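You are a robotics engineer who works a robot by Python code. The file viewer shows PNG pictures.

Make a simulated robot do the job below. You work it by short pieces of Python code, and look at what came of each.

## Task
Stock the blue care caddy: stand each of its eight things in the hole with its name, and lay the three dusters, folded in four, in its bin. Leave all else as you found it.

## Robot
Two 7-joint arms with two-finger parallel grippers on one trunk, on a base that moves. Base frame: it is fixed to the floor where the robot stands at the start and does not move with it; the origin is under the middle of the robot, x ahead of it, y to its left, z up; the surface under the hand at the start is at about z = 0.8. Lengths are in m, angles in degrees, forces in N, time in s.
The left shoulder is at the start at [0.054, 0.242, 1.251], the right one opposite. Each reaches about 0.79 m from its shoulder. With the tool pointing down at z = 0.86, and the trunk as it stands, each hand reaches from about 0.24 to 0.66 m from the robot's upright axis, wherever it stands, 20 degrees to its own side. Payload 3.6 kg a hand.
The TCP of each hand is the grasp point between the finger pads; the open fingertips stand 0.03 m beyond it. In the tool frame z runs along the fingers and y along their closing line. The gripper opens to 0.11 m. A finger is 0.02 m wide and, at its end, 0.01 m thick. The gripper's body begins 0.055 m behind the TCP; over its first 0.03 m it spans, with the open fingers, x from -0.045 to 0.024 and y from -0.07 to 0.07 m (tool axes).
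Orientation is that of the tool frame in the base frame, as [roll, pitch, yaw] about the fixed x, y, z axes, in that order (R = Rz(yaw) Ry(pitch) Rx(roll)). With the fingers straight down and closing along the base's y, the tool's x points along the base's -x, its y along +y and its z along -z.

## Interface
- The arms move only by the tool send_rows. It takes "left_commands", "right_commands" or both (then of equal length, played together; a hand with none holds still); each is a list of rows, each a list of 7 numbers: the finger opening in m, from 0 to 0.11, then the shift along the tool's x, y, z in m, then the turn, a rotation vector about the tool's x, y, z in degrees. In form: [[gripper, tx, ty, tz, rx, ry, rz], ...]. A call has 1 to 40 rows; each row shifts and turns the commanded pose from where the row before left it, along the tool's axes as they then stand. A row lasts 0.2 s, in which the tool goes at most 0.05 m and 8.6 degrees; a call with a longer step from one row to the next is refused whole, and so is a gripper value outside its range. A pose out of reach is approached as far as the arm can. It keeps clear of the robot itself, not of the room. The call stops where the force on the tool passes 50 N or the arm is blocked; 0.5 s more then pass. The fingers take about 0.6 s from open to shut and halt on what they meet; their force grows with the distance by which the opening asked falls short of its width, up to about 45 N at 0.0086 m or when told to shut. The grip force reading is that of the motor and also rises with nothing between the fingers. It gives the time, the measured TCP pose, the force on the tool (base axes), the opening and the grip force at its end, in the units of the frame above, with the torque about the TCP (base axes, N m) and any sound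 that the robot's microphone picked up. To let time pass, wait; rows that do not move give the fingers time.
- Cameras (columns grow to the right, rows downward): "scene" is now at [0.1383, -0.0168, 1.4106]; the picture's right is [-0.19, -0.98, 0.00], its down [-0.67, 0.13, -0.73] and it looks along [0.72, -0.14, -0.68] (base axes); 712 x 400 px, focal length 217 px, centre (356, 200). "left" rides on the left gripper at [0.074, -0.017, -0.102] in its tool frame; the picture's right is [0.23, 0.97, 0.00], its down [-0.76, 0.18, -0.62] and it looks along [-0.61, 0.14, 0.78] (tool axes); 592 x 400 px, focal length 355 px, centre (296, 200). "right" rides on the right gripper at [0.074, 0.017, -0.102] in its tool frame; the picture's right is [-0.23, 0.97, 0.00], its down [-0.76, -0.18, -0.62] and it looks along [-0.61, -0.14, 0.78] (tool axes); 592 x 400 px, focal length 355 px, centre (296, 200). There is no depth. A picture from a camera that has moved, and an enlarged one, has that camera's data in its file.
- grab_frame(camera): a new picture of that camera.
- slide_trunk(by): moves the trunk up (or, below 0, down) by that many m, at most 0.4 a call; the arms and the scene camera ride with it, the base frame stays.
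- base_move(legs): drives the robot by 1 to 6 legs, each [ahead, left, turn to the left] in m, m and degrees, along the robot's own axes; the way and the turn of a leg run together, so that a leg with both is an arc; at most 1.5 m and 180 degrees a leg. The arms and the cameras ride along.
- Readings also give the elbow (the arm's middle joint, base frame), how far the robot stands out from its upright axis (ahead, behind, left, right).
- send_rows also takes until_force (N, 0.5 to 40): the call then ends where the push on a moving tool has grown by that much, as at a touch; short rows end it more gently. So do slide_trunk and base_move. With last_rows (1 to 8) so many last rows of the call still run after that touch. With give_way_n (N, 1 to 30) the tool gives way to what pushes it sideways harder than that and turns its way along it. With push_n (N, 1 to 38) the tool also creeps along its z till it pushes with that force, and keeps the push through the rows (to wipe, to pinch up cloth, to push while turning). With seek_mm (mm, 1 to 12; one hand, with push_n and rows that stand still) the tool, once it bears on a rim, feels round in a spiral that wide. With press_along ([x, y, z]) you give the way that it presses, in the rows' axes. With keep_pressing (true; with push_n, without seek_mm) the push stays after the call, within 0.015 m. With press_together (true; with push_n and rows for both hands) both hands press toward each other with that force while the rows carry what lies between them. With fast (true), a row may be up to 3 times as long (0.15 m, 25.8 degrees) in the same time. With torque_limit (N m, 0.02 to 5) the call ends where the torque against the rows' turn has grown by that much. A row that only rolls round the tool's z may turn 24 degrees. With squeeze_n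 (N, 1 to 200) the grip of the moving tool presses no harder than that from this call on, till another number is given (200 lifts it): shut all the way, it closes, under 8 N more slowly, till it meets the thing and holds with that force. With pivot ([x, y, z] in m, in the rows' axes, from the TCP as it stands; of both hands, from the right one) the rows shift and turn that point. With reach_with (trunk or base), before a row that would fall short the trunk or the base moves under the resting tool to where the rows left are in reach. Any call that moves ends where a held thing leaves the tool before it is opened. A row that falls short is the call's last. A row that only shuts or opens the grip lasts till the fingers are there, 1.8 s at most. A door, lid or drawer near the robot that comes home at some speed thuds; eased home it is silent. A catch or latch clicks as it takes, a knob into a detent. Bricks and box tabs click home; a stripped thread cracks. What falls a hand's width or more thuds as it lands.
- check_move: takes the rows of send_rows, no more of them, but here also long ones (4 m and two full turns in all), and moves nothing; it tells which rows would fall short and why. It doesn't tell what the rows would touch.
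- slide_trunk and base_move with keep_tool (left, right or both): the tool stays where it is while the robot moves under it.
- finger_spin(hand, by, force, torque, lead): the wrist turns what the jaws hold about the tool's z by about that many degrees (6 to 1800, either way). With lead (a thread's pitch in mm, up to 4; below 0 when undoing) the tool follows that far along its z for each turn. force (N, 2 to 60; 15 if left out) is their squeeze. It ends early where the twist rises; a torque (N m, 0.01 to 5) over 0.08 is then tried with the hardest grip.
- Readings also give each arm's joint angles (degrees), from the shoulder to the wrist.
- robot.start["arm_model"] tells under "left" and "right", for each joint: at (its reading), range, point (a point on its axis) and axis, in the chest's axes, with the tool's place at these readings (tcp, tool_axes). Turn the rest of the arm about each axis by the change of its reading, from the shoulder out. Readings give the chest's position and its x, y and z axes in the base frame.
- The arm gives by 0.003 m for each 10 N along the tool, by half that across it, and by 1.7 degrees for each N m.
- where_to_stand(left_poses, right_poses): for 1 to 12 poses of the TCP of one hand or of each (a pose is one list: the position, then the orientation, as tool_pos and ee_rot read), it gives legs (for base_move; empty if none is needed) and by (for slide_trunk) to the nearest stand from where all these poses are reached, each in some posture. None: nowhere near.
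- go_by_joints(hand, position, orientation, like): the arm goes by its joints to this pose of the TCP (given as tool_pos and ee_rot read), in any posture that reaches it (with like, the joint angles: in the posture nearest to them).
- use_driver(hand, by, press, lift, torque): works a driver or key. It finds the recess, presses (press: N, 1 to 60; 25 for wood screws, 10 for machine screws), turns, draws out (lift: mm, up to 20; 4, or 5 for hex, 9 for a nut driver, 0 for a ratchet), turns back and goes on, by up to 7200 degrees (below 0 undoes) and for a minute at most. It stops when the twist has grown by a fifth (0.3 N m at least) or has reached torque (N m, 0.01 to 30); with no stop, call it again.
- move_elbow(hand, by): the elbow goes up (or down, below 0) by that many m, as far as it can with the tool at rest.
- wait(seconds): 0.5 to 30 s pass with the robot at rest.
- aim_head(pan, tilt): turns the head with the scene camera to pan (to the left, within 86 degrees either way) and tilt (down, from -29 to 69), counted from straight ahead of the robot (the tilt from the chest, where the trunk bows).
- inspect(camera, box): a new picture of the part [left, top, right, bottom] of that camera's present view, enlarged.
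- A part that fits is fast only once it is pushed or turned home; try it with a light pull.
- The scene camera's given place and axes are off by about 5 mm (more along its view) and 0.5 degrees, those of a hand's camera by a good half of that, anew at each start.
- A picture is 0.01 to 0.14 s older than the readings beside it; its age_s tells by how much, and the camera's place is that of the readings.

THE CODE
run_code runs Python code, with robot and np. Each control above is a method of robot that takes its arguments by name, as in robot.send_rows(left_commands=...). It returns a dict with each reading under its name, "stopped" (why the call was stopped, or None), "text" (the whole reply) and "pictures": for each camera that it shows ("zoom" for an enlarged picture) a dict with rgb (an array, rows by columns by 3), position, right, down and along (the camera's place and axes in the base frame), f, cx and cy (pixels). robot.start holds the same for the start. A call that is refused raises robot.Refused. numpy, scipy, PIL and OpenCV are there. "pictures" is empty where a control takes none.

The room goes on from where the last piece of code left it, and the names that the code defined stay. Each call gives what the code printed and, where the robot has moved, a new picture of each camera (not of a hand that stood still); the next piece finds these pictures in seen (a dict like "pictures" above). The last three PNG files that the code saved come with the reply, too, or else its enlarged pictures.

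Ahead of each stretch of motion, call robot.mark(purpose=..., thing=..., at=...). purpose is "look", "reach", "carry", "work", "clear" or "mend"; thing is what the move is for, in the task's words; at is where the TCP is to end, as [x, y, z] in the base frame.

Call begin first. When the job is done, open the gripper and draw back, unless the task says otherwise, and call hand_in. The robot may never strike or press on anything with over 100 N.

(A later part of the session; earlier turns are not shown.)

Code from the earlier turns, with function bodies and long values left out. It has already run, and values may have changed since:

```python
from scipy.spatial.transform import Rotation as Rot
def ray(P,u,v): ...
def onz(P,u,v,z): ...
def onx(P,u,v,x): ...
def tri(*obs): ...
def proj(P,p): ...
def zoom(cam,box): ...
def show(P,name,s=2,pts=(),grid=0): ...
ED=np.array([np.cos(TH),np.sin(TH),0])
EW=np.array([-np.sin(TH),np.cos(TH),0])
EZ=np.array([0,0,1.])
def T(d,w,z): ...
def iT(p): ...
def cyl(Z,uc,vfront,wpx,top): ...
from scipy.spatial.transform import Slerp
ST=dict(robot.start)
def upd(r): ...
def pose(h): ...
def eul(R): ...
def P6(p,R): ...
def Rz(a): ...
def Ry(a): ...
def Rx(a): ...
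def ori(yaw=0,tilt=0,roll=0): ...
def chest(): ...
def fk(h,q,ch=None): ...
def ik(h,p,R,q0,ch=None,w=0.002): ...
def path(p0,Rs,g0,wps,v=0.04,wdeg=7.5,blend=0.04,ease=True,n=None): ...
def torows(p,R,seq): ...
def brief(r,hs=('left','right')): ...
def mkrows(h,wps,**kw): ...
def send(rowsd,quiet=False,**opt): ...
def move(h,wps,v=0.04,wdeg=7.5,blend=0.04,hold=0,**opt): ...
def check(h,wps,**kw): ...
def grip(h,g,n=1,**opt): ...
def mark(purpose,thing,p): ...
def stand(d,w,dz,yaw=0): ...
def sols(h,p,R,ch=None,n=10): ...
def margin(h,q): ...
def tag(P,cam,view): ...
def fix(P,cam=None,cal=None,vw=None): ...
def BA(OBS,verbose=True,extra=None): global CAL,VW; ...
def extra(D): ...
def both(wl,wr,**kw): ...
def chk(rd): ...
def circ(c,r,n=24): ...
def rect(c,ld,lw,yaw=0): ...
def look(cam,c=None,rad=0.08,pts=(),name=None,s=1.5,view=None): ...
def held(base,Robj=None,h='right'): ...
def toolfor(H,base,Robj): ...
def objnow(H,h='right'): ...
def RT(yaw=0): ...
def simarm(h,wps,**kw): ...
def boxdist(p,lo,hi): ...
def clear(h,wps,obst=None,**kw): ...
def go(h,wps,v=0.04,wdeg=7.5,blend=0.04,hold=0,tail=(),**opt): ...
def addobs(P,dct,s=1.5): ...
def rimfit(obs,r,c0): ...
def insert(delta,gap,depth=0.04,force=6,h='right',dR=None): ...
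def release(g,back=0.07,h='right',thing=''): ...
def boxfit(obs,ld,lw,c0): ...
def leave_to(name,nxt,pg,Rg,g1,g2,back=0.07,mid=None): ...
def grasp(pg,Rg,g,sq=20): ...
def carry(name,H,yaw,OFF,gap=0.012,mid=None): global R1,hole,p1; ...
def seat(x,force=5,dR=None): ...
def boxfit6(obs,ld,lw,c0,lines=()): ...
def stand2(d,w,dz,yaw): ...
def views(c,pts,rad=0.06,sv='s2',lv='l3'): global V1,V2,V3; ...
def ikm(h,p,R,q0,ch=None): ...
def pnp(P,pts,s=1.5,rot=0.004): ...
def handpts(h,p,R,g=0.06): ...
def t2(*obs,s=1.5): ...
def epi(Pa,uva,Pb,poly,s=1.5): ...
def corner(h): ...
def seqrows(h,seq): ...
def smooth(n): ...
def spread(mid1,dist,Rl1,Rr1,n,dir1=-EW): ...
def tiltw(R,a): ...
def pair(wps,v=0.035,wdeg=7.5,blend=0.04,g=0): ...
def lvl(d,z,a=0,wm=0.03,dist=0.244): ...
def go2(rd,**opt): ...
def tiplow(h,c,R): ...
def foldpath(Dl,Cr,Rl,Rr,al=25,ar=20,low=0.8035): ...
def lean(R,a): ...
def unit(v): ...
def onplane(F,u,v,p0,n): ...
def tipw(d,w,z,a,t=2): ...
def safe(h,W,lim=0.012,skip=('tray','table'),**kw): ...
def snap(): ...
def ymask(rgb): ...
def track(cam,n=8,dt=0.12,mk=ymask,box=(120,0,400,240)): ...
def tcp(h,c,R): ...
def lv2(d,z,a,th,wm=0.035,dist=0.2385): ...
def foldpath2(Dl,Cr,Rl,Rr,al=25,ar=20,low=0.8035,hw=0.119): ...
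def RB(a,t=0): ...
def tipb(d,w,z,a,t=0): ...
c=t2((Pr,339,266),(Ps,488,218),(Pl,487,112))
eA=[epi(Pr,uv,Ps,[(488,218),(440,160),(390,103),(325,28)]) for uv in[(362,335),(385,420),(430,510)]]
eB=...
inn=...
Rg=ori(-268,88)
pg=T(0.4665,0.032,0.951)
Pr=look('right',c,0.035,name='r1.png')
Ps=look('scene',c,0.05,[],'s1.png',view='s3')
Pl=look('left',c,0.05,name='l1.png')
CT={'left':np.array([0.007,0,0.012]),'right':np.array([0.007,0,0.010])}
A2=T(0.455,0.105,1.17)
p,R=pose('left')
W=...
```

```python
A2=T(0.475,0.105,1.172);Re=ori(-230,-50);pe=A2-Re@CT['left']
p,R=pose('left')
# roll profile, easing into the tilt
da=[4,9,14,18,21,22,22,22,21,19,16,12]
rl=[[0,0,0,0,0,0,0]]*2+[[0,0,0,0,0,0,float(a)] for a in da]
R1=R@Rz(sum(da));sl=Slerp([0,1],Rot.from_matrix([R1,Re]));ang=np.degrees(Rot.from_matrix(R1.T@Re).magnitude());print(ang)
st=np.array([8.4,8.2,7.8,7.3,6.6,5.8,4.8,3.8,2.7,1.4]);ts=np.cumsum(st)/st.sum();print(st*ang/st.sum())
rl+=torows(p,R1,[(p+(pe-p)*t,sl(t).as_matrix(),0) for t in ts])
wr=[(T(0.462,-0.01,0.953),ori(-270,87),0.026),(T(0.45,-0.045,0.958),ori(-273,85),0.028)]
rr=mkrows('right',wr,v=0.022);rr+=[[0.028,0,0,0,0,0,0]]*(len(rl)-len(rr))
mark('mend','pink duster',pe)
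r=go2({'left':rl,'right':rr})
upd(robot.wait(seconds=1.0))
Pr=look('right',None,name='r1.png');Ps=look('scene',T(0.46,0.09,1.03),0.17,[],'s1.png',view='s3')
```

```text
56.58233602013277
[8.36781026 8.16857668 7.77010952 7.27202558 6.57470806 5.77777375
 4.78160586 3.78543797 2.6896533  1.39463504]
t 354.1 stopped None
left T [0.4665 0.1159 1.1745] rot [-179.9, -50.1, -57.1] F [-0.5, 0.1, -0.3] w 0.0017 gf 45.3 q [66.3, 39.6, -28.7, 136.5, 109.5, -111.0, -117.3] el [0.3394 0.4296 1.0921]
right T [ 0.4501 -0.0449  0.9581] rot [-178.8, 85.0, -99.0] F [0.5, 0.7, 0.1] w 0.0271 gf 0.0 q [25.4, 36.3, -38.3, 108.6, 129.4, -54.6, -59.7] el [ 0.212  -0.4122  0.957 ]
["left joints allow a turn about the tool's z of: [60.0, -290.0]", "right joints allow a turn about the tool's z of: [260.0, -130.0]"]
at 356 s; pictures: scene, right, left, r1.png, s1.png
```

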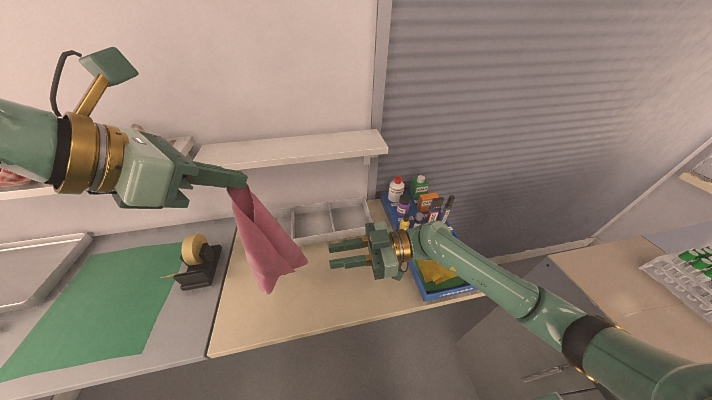

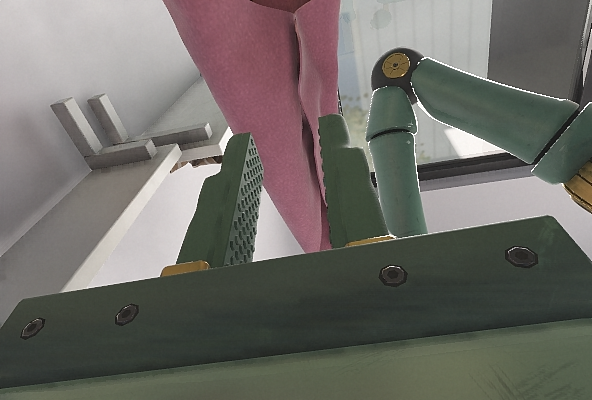

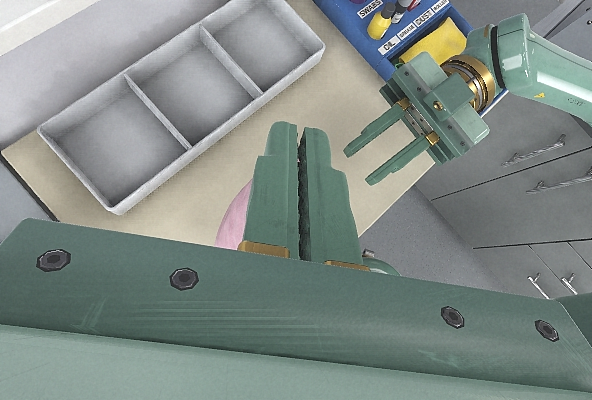

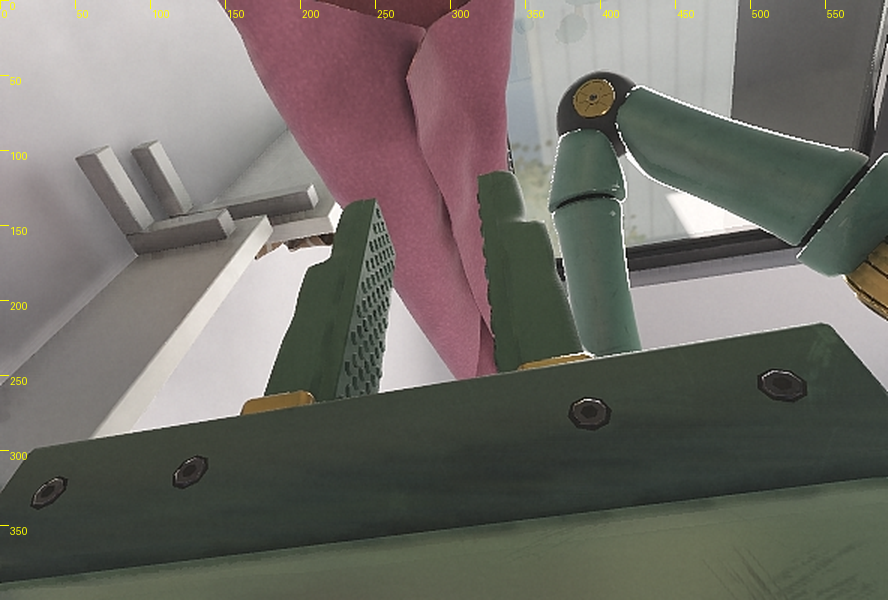

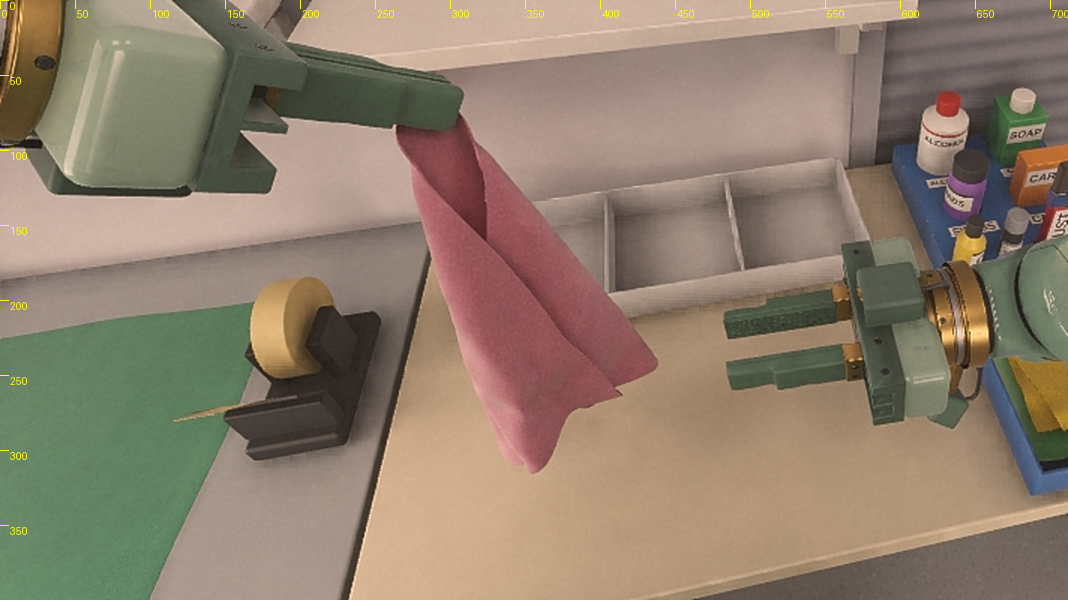

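```python
c0=T(0.455,0.05,0.94)
Pr=look('right',c0,0.05,name='r1.png');Ps=look('scene',c0,0.06,[],'s1.png',view='s3')
```

```text
at 358 s; pictures: r1.png, s1.png
```

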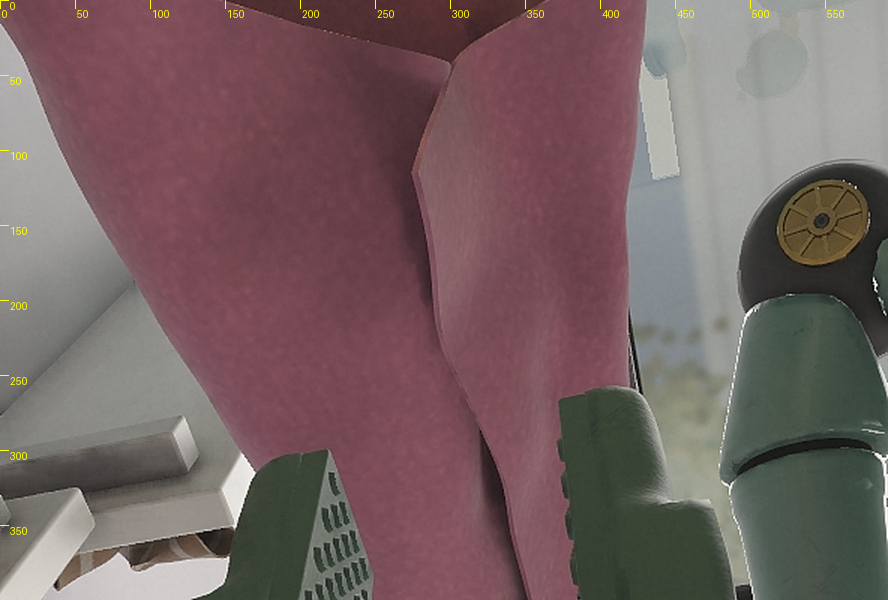

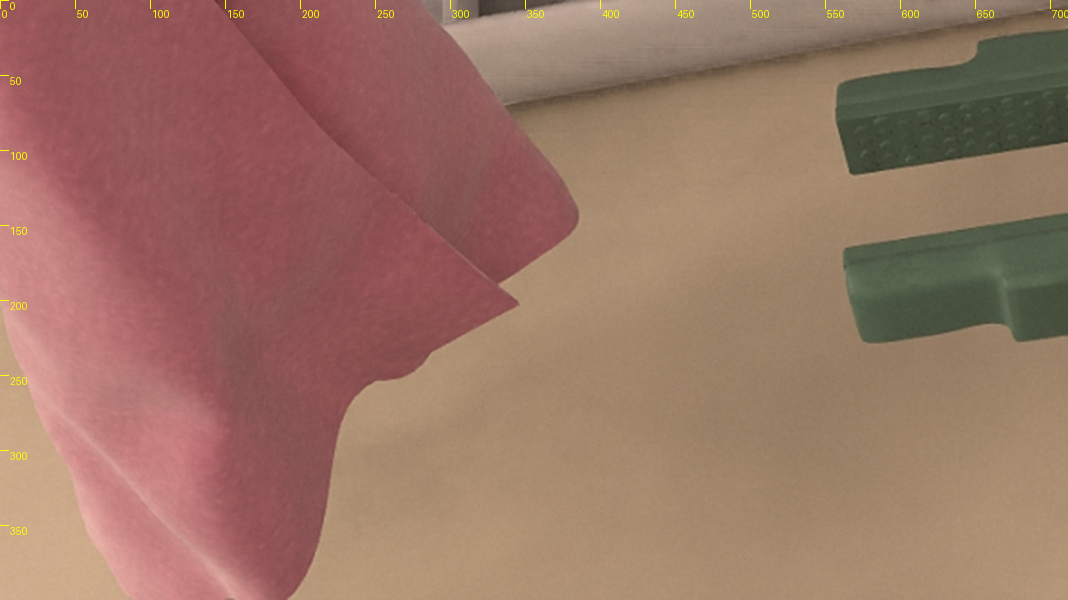

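```python
c=t2((Pr,415,172),(Ps,519,303))
eB=epi(Pr,(440,92),Ps,[(519,303),(470,330),(432,352),(375,381),(345,410)]);print((iT(eB)-iT(c)).round(3))
Rg=ori(-270,88)
pg=c-0.0035*ED-0.006*EW+0.007*EZ
W=[(pg-0.04*Rg[:,2],Rg,0.021),(pg,Rg,0.021)]
safe('right',W,skip=())
mark('reach','pink duster',pg)
r=go('right',W,v=0.02,blend=0.025)
Pr=look('right',c,0.035,name='r1.png');Ps=look('scene',c,0.05,[],'s1.png',view='s3')
```

```text
[0.4595 0.0558 0.928 ] [0.0027, 0.0027]
[0.4545 0.087  0.9196] 0.0 [368. 388.]
[-0.005  0.031 -0.008]
right {'shelf': 0.162, 'tshelf': 0.277, 'wall': 0.249, 'tray': 0.123, 'items': 0.141, 'front': 0.093, 'table': 0.036, 'brush': 0.121, 'caddy': 0.059} q [ 33.  24. -51.  97. 128. -49. -68.]
t 359.5 stopped None
right T [0.4557 0.0503 0.9348] rot [-179.5, 88.0, -96.5] F [0.1, 0.1, 0.0] w 0.0211 gf 0.1 q [29.1, 20.5, -44.8, 96.9, 123.5, -54.1, -63.1] el [ 0.2392 -0.3322  0.9291]
["right joints allow a turn about the tool's z of: [270.0, -120.0]"]
at 360 s; pictures: scene, right, r1.png, s1.png
```

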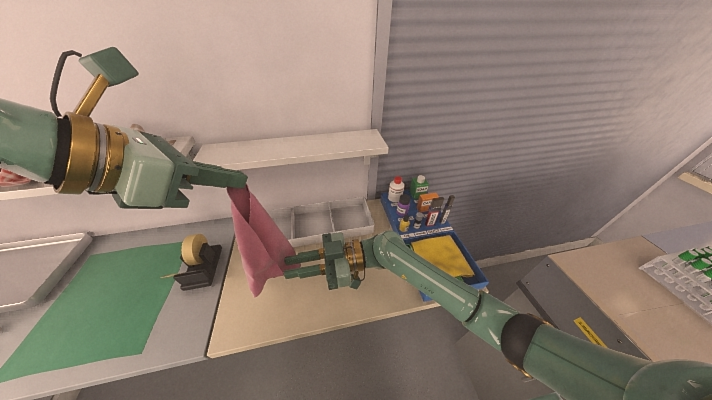

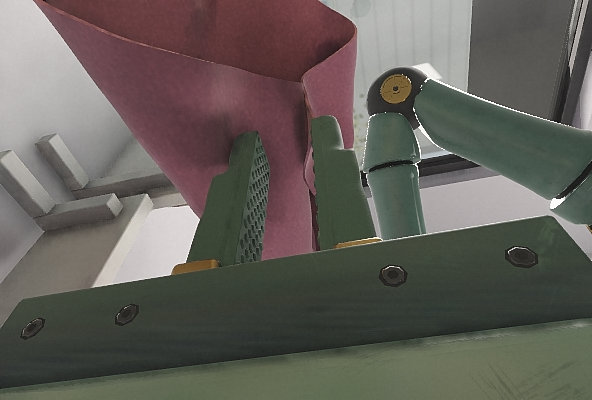

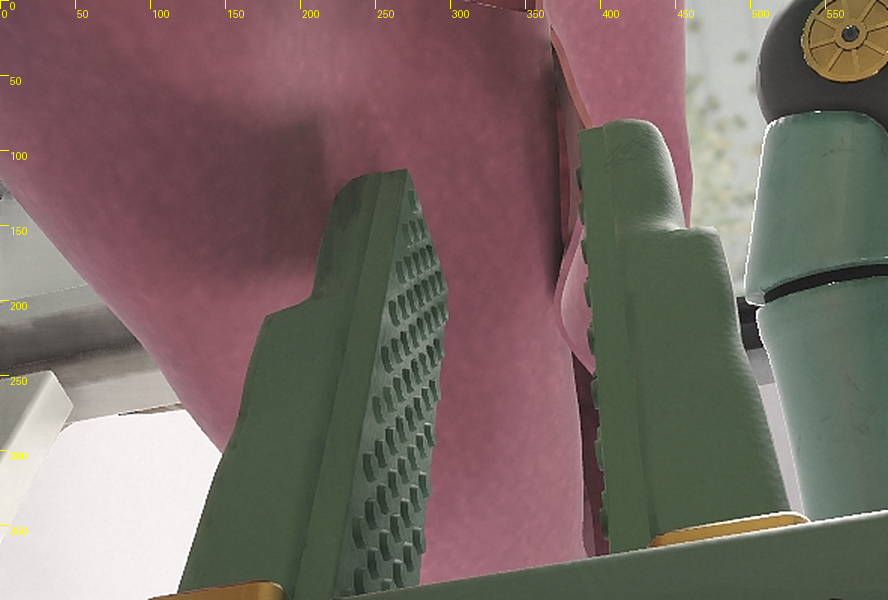

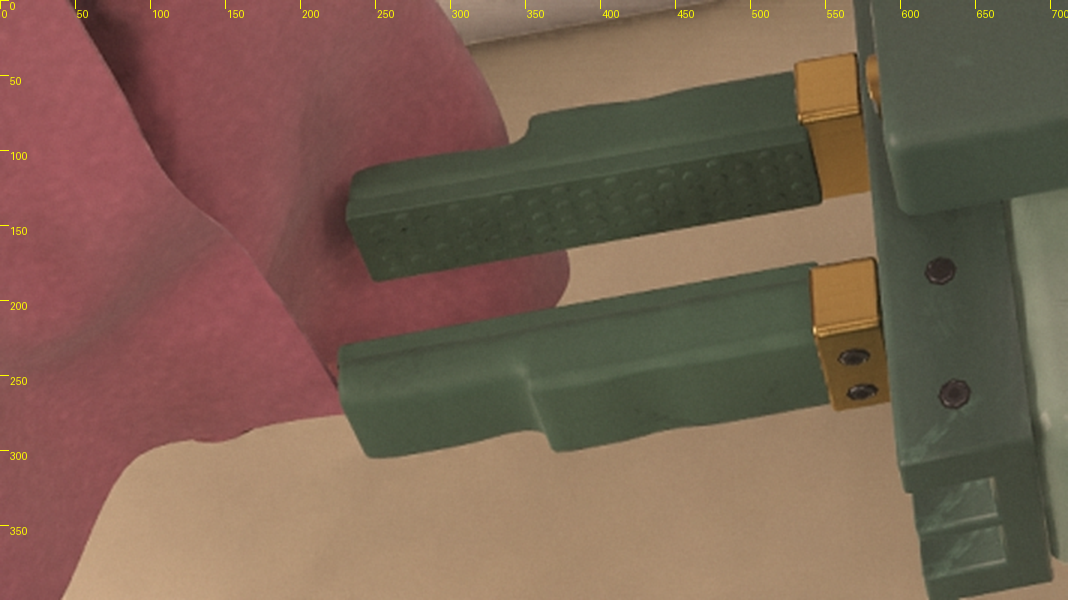

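```python
p,R=pose('right')
pg=p-0.011*ED+0.003*EW
mark('reach','pink duster',pg)
r=send({'right':torows(p,R,[(p-0.005*ED,R,0.021),(p-0.0095*ED+0.001*EW,R,0.021),(pg,R,0.021)])})
Pr=look('right',pg+0.02*EW,0.035,name='r1.png');Ps=look('scene',pg+0.02*EW,0.05,[],'s1.png',view='s3')
```

```text
t 361.3 stopped None
right T [0.4447 0.0525 0.9347] rot [-179.1, 87.9, -96.2] F [0.8, 0.3, 0.0] w 0.0211 gf 0.0 q [27.8, 21.0, -45.3, 99.1, 121.8, -52.7, -62.5] el [ 0.2325 -0.3343  0.9261]
["right joints allow a turn about the tool's z of: [270.0, -120.0]"]
at 362 s; pictures: scene, right, r1.png, s1.png
```

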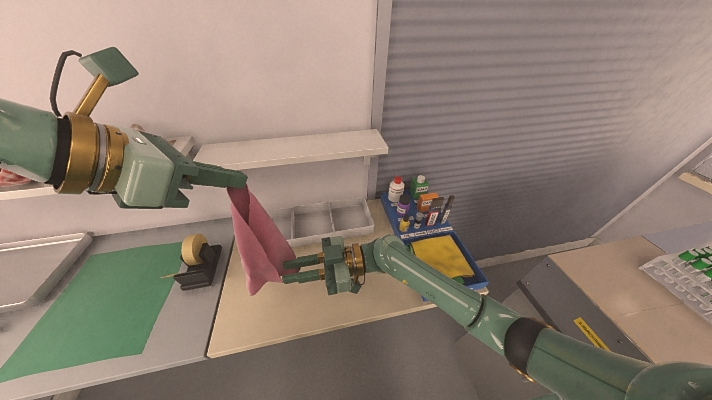

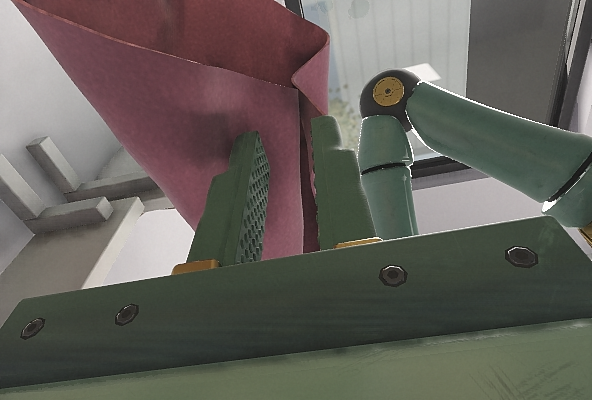

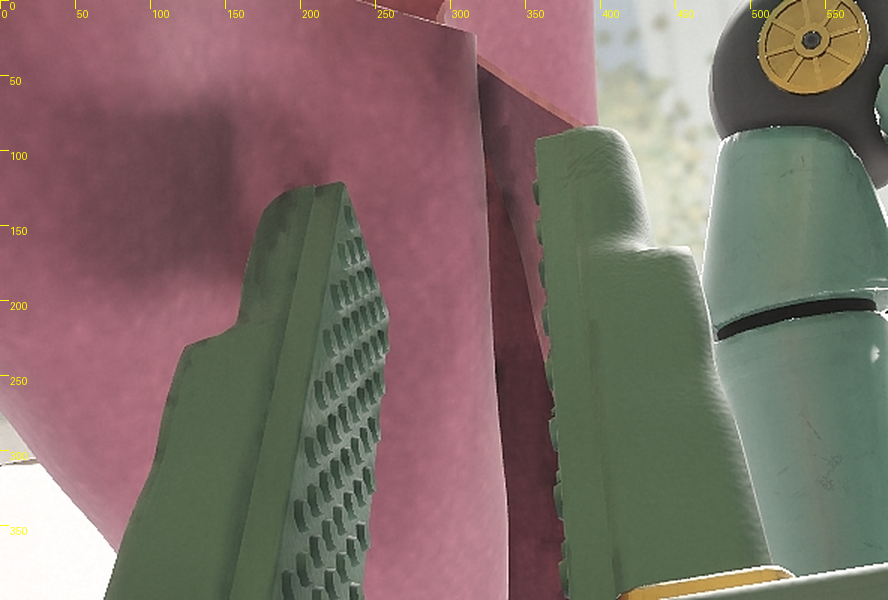

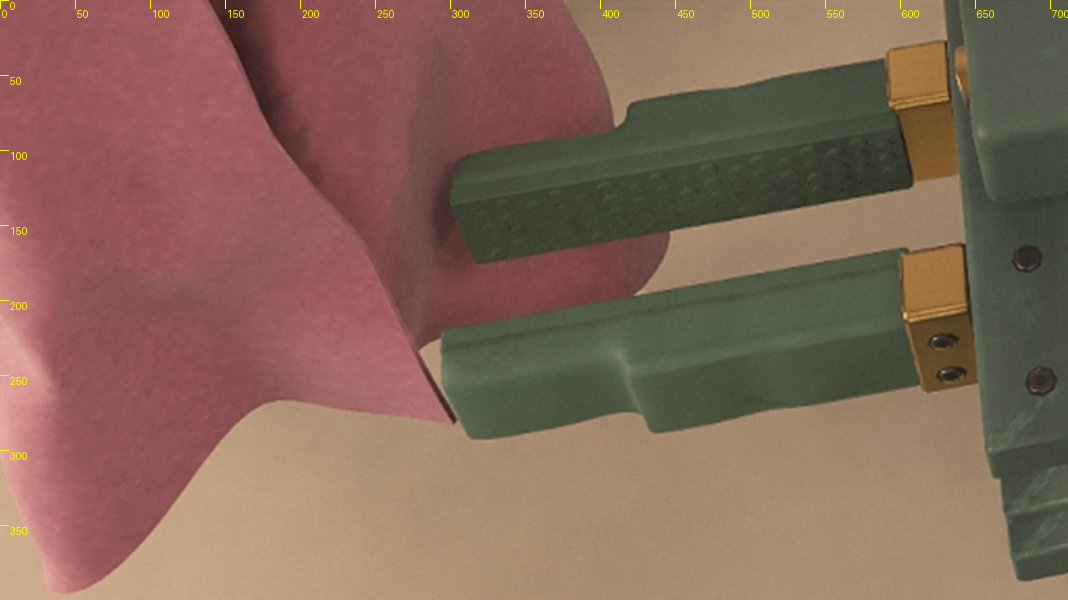

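```python
p,R=pose('right')
pe=T(0.449,0.016,0.935)
mark('mend','pink duster',pe)
r=go('right',[(pe,R,0.024)],v=0.009)
upd(robot.wait(seconds=1.5))
c0=T(0.452,0.056,0.93)
Pr0=look('right',c0,0.035,name='r0.png')
upd(robot.wait(seconds=0.5))
Pr=look('right',c0,0.035,name='r1.png');Ps=look('scene',c0,0.05,[],'s1.png',view='s3')
```

```text
t 363.9 stopped None
right T [0.4496 0.016  0.9351] rot [-179.5, 87.9, -96.7] F [0.3, 0.5, 0.1] w 0.0241 gf 0.1 q [26.6, 25.2, -42.0, 100.2, 127.2, -56.4, -63.7] el [ 0.2252 -0.3572  0.932 ]
["right joints allow a turn about the tool's z of: [270.0, -120.0]"]
at 366 s; pictures: scene, right, r0.png, r1.png, s1.png
```

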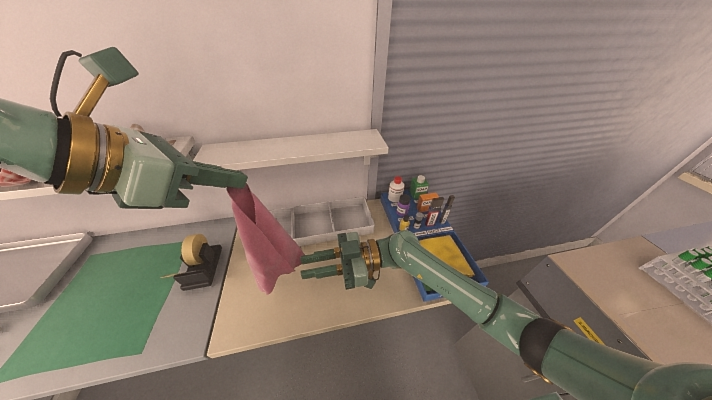

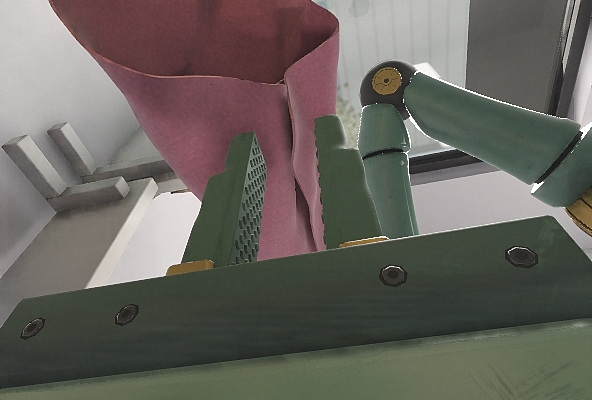

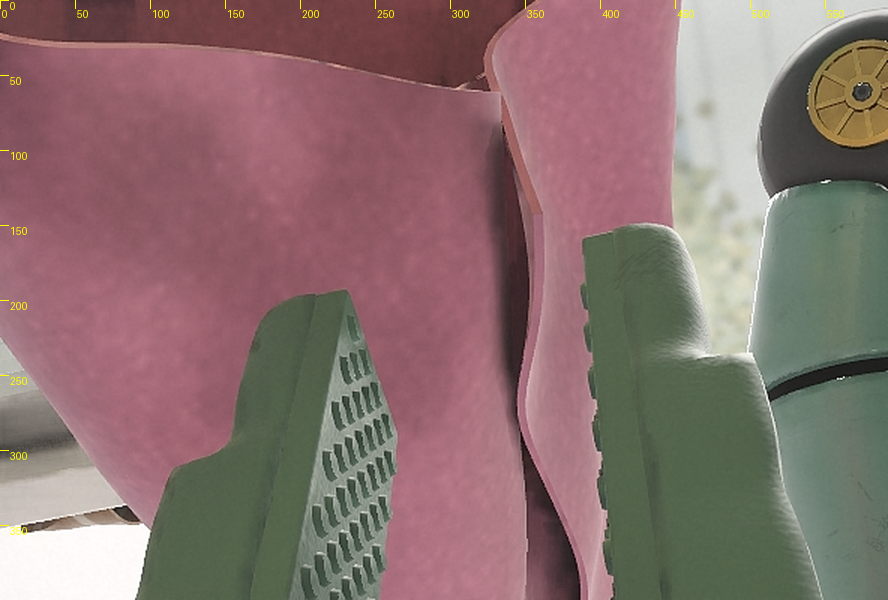

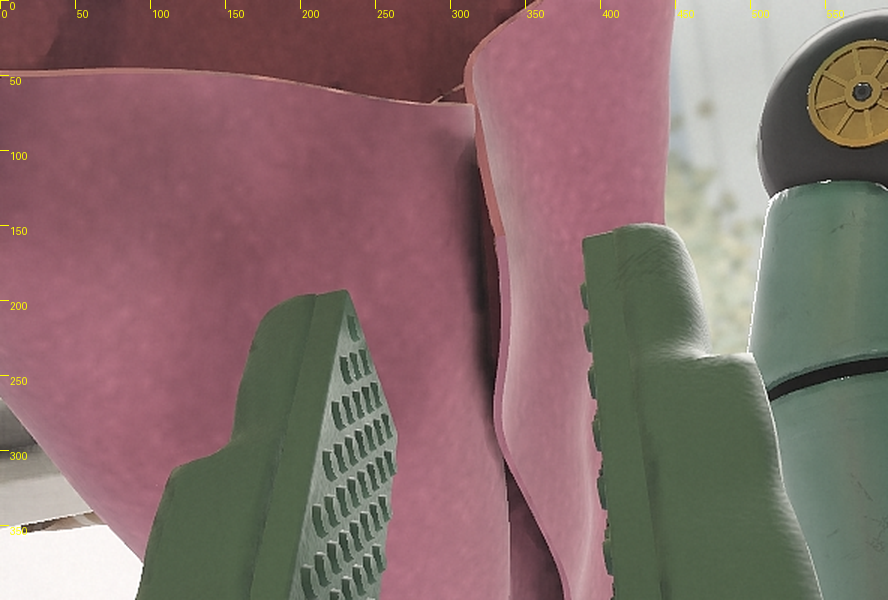

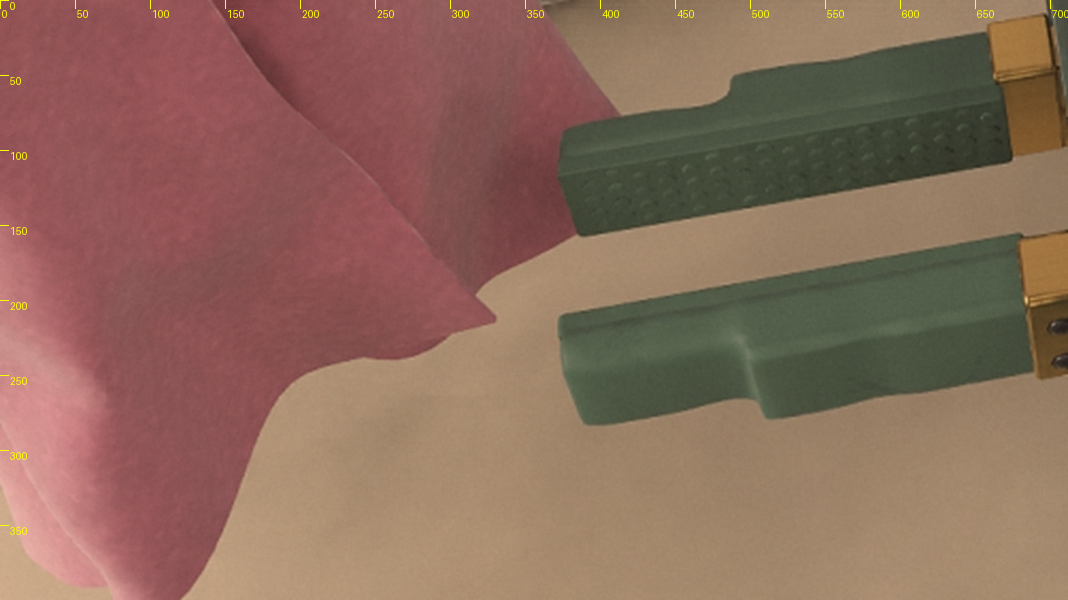

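```python
c=t2((Pr,500,237),(Ps,497,320));p,R=pose('right');print(R.T@(c-p))
eB=epi(Pr,(478,110),Ps,[(497,320),(452,333),(410,356),(360,358),(300,376)]);print(R.T@(eB-p))
pg=c-0.004*ED-0.007*EW+0.007*EZ;print(iT(pg))
W=[(pg-0.028*R[:,2],R,0.024),(pg,R,0.024)]
mark('reach','pink duster',pg)
r=go('right',W,v=0.012,blend=0.008)
Pr=look('right',c,0.035,name='r1.png');Ps=look('scene',c,0.05,[],'s1.png',view='s3')
```

```text
[0.4469 0.0623 0.928 ] [0.0027, 0.0027]
[0.00540577 0.0026198  0.04635886]
[0.4481 0.0949 0.9223] 0.0012 [302. 375.]
[0.00990767 0.00153724 0.07912929]
[0.4429 0.0553 0.935 ]
t 367.7 stopped None
right T [0.4424 0.0558 0.935 ] rot [179.9, 88.0, -97.2] F [0.1, 0.5, -0.2] w 0.0241 gf 0.1 q [28.1, 21.1, -46.2, 99.4, 121.5, -51.6, -62.7] el [ 0.2337 -0.3349  0.927 ]
["right joints allow a turn about the tool's z of: [270.0, -120.0]"]
at 369 s; pictures: scene, right, r1.png, s1.png
```

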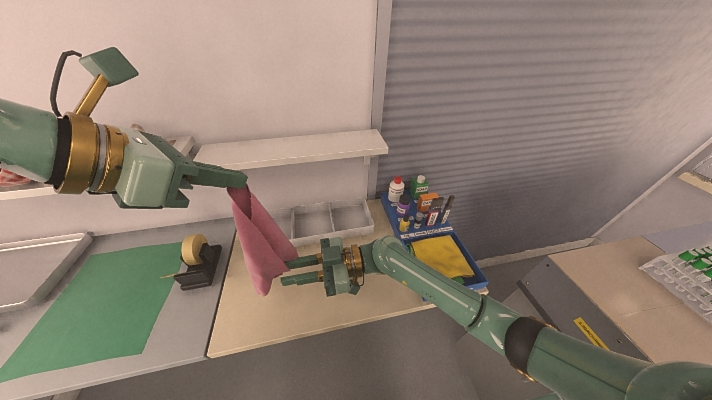

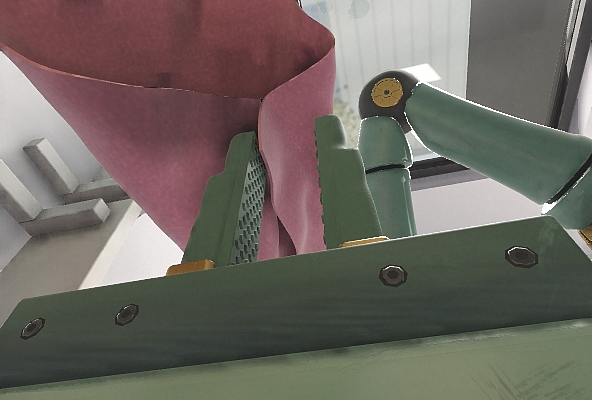

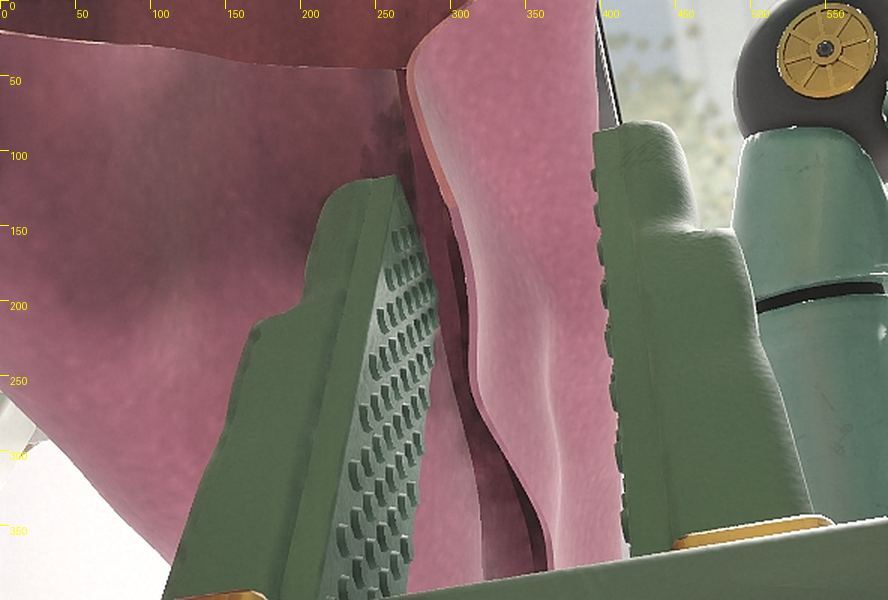

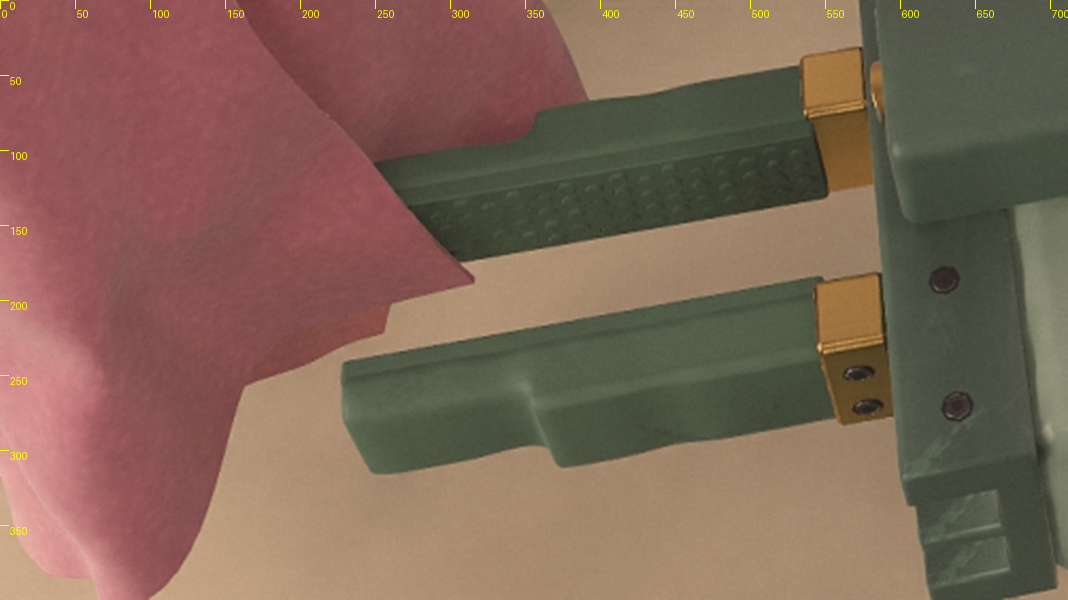

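```python
r=send({'right':[[0,0,0,0.002,0,0,0],[0,0,0,0,0,0,0]]},squeeze_n=200)
assert 0.001<ST['right_gripper_width']<0.0023
CT={'left':np.array([0.007,0,0.012]),'right':np.array([0.008,0,0.012])}
print(np.linalg.norm(corner('left')-corner('right')))
Rl1=ori(-90,14);Rr1=ori(-270,14)
rv=Rot.from_matrix(Rl1@pose('left')[1].T).as_rotvec();print(np.degrees(np.linalg.norm(rv)),rv/np.linalg.norm(rv))
rd=spread(T(0.385,0.035,1.085),0.241,Rl1,Rr1,20)
mark('work','pink duster',T(0.385,0.15,1.097))
r=go2(rd)
Ps=look('scene',T(0.385,0.03,1.0),0.19,[corner('left'),corner('right')],'s1.png',view='s3')
```

```text
t 370.4 stopped None
right T [0.4426 0.0577 0.935 ] rot [179.7, 87.9, -97.4] F [0.2, 0.3, -0.1] w 0.0017 gf 45.0 q [28.2, 20.8, -46.4, 99.2, 121.2, -51.4, -62.5] el [ 0.2344 -0.3329  0.9271]
["right joints allow a turn about the tool's z of: [270.0, -120.0]"]
0.25045791736593903
146.24782670386108 [-0.12541558  0.53937902  0.83267113]
t 375.0 stopped None
left T [0.3854 0.1508 1.0974] rot [179.9, 14.1, 83.0] F [-0.2, 0.3, -0.3] w 0.0017 gf 44.3 q [101.7, 53.2, -76.1, 134.4, 138.4, -104.5, 25.9] el [0.3218 0.4737 1.2231]
right T [ 0.3855 -0.0818  1.0983] rot [179.9, 14.1, -97.0] F [-0.1, 0.0, 0.0] w 0.0017 gf 45.0 q [101.6, 37.8, -76.5, 129.7, 134.6, -103.9, 35.7] el [ 0.373  -0.4117  1.2261]
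["left joints allow a turn about the tool's z of: [230.0, -190.0]", "right joints allow a turn about the tool's z of: [200.0, -250.0]"]
at 375 s; pictures: scene, right, left, s1.png
```

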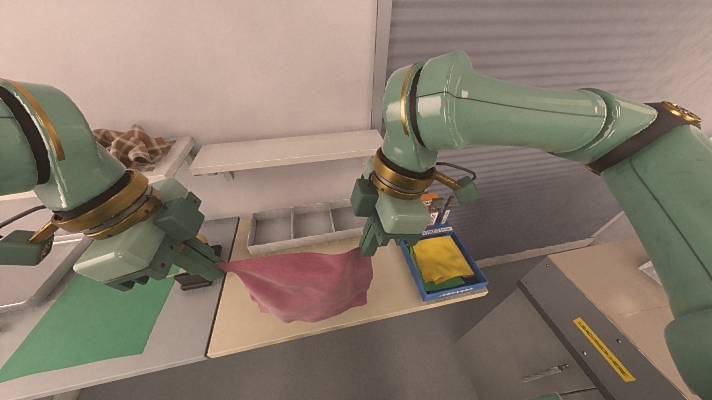

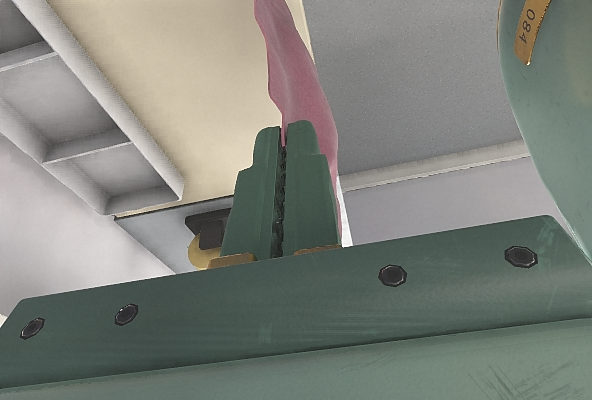

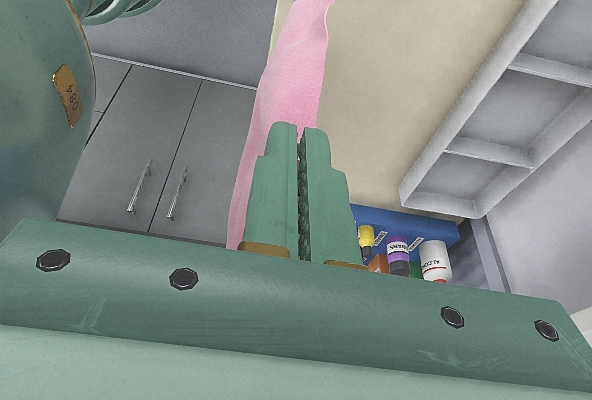

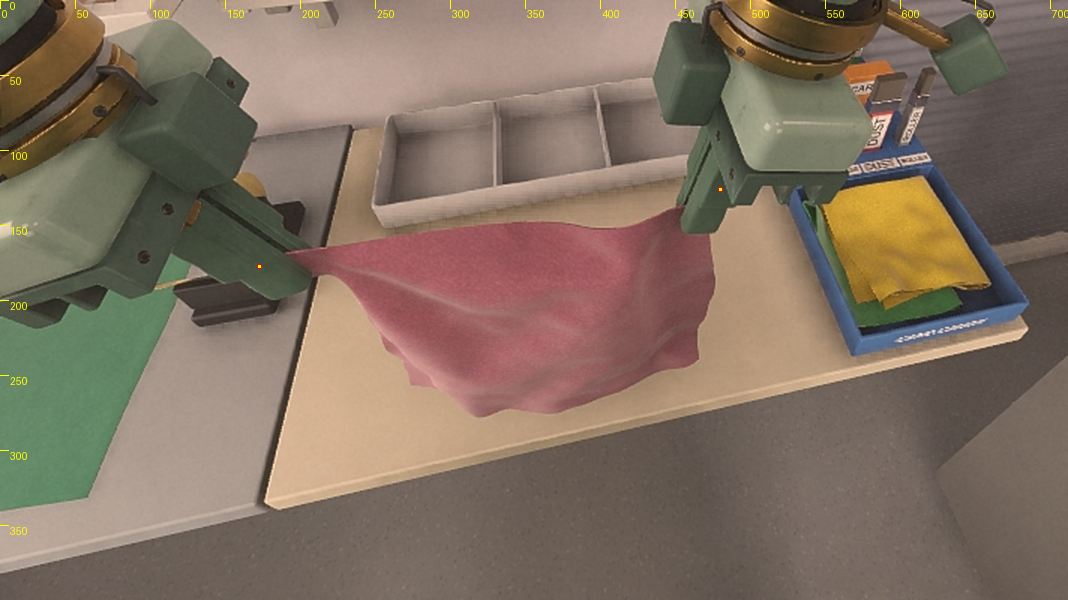

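```python
Ps2=look('scene',corner('left')-0.02*EW-0.02*EZ,0.05,[corner('left')],'s2.png',view='s3')
Ps3=look('scene',corner('right')-0.02*EZ,0.05,[corner('right')],'s3.png',view='s3')
Pl=look('left',None,name='l1.png')
```

```text
at 376 s; pictures: s2.png, s3.png, l1.png
```

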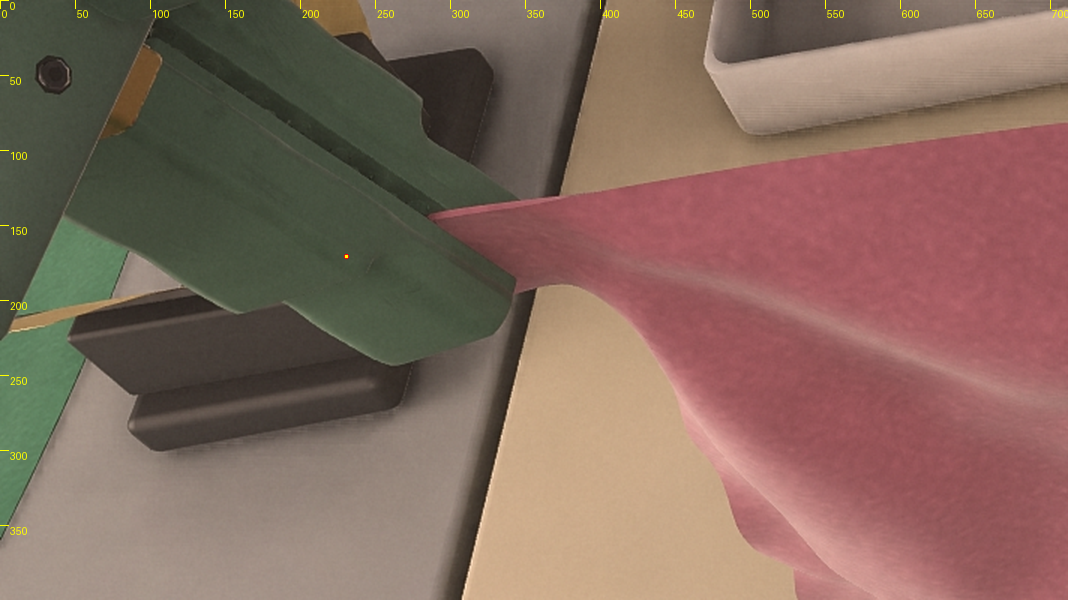

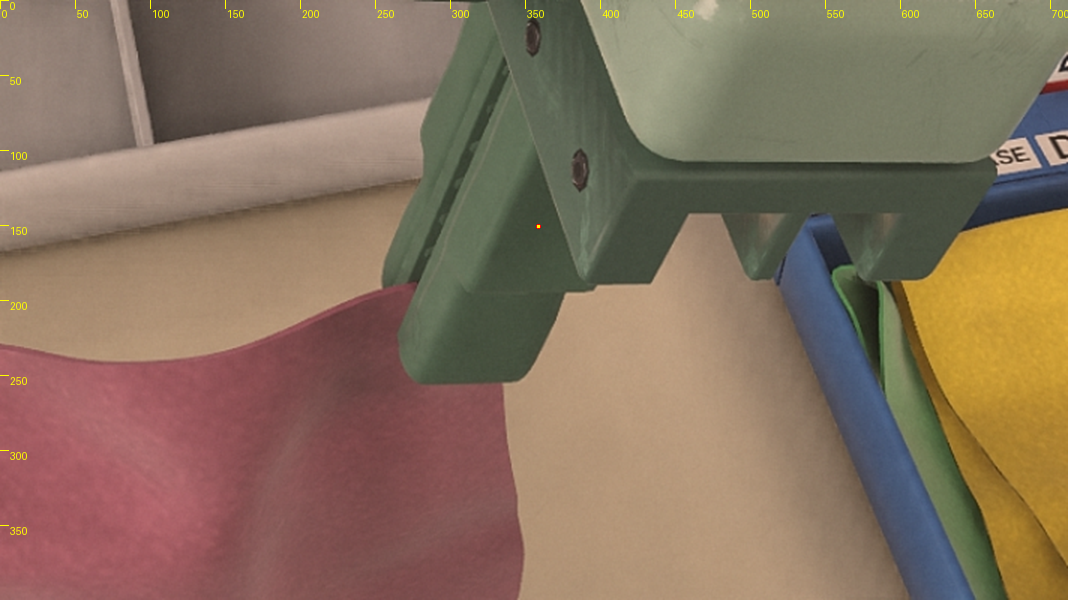

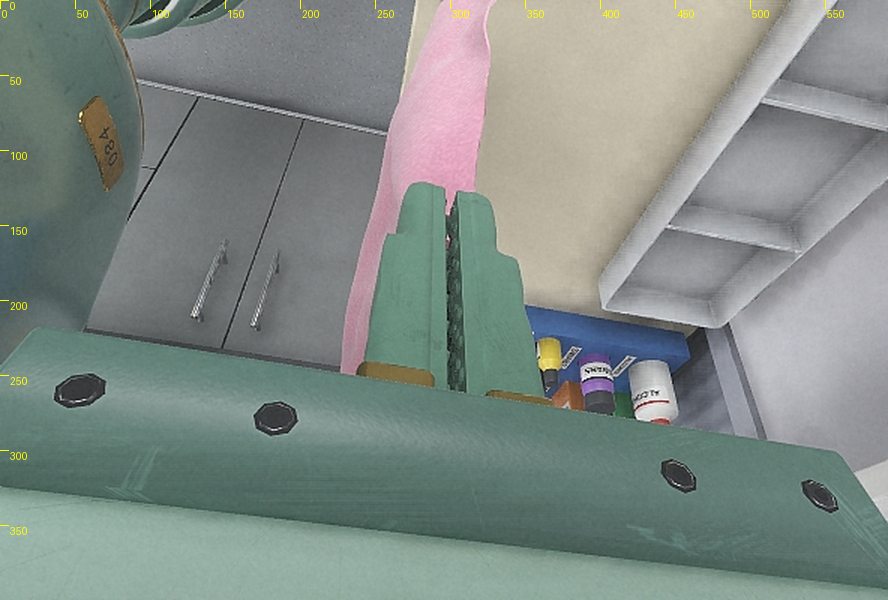

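```python
CT={'left':np.array([-0.008,0,0.018]),'right':np.array([0.004,0,0.018])}
print(np.linalg.norm(corner('left')-corner('right')))
Rl1=ori(-90,-20);Rr1=ori(-270,22)
def lv3(d,z,a,wm=0.035,dist=0.235): return (T(d,wm+dist/2,z),tiltw(Rl1,a),T(d,wm-dist/2,z),tiltw(Rr1,a))
seq=[lv3(0.345,1.07,-8)]
pl,Ql,_=tcp('left',*seq[0][:2]);pr,Qr,_=tcp('right',*seq[0][2:])
SL=handpts('left',pl,Ql);SR=handpts('right',pr,Qr);print(min(np.linalg.norm(a-b)-ra-rb for a,ra in SL for b,rb in SR))
rd=pair(seq,v=0.012,wdeg=5);chk(rd)
for s in [lv3(0.335,0.98,-10),lv3(0.555,0.925,2)]:
    for h,k in(('left',0),('right',2)): safe(h,[tcp(h,s[k],s[k+1])],skip=())
```

```text
0.21997532991296342
0.14042928838145813
every row is in reach
left {'shelf': 0.227, 'tshelf': 0.187, 'wall': 0.32, 'tray': 0.28, 'items': 0.416, 'front': 0.395, 'table': 0.167, 'brush': 0.45, 'caddy': 0.369} q [ 110.   29. -108.  132.  140. -113.   45.]
right {'shelf': 0.227, 'tshelf': 0.379, 'wall': 0.325, 'tray': 0.282, 'items': 0.278, 'front': 0.246, 'table': 0.165, 'brush': 0.261, 'caddy': 0.191} q [ 84.  45. -83. 137. 117. -87.  27.]
left {'shelf': 0.055, 'tshelf': 0.098, 'wall': 0.152, 'tray': 0.078, 'items': 0.336, 'front': 0.342, 'table': 0.115, 'brush': 0.397, 'caddy': 0.348} q [  96.   23. -102.   89.  118. -117.   17.]
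right {'shelf': 0.053, 'tshelf': 0.349, 'wall': 0.152, 'tray': 0.077, 'items': 0.122, 'front': 0.118, 'table': 0.113, 'brush': 0.121, 'caddy': 0.16} q [ 80.  33. -81.  94. 110. -84.  -9.]
at 376 s; pictures: scene
```

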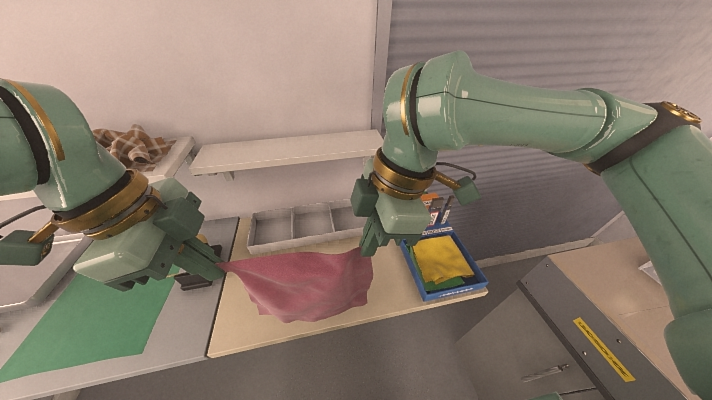

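```python
mark('work','pink duster',pl)
r=go2(rd)
Ps=look('scene',T(0.345,0.03,1.0),0.19,[corner('left'),corner('right')],'s1.png',view='s3')
Pl=look('left',None,name='l1.png')
Pr=look('right',None,name='r1.png')
```

```text
t 377.9 stopped None
left T [0.3476 0.1545 1.0896] rot [-171.4, -19.8, 79.9] F [-0.1, -0.1, -0.3] w 0.0017 gf 45.3 q [121.7, 30.8, -99.5, 129.8, 159.9, -122.4, 46.5] el [0.374  0.3755 1.31  ]
right T [ 0.3479 -0.0851  1.088 ] rot [171.6, 21.9, -99.9] F [0.4, 0.8, 0.1] w 0.0017 gf 44.6 q [93.7, 43.4, -71.2, 135.7, 135.3, -96.8, 33.7] el [ 0.356  -0.4369  1.1919]
["left joints allow a turn about the tool's z of: [220.0, -180.0]", "right joints allow a turn about the tool's z of: [200.0, -250.0]"]
at 379 s; pictures: scene, right, left, s1.png, l1.png, r1.png
```

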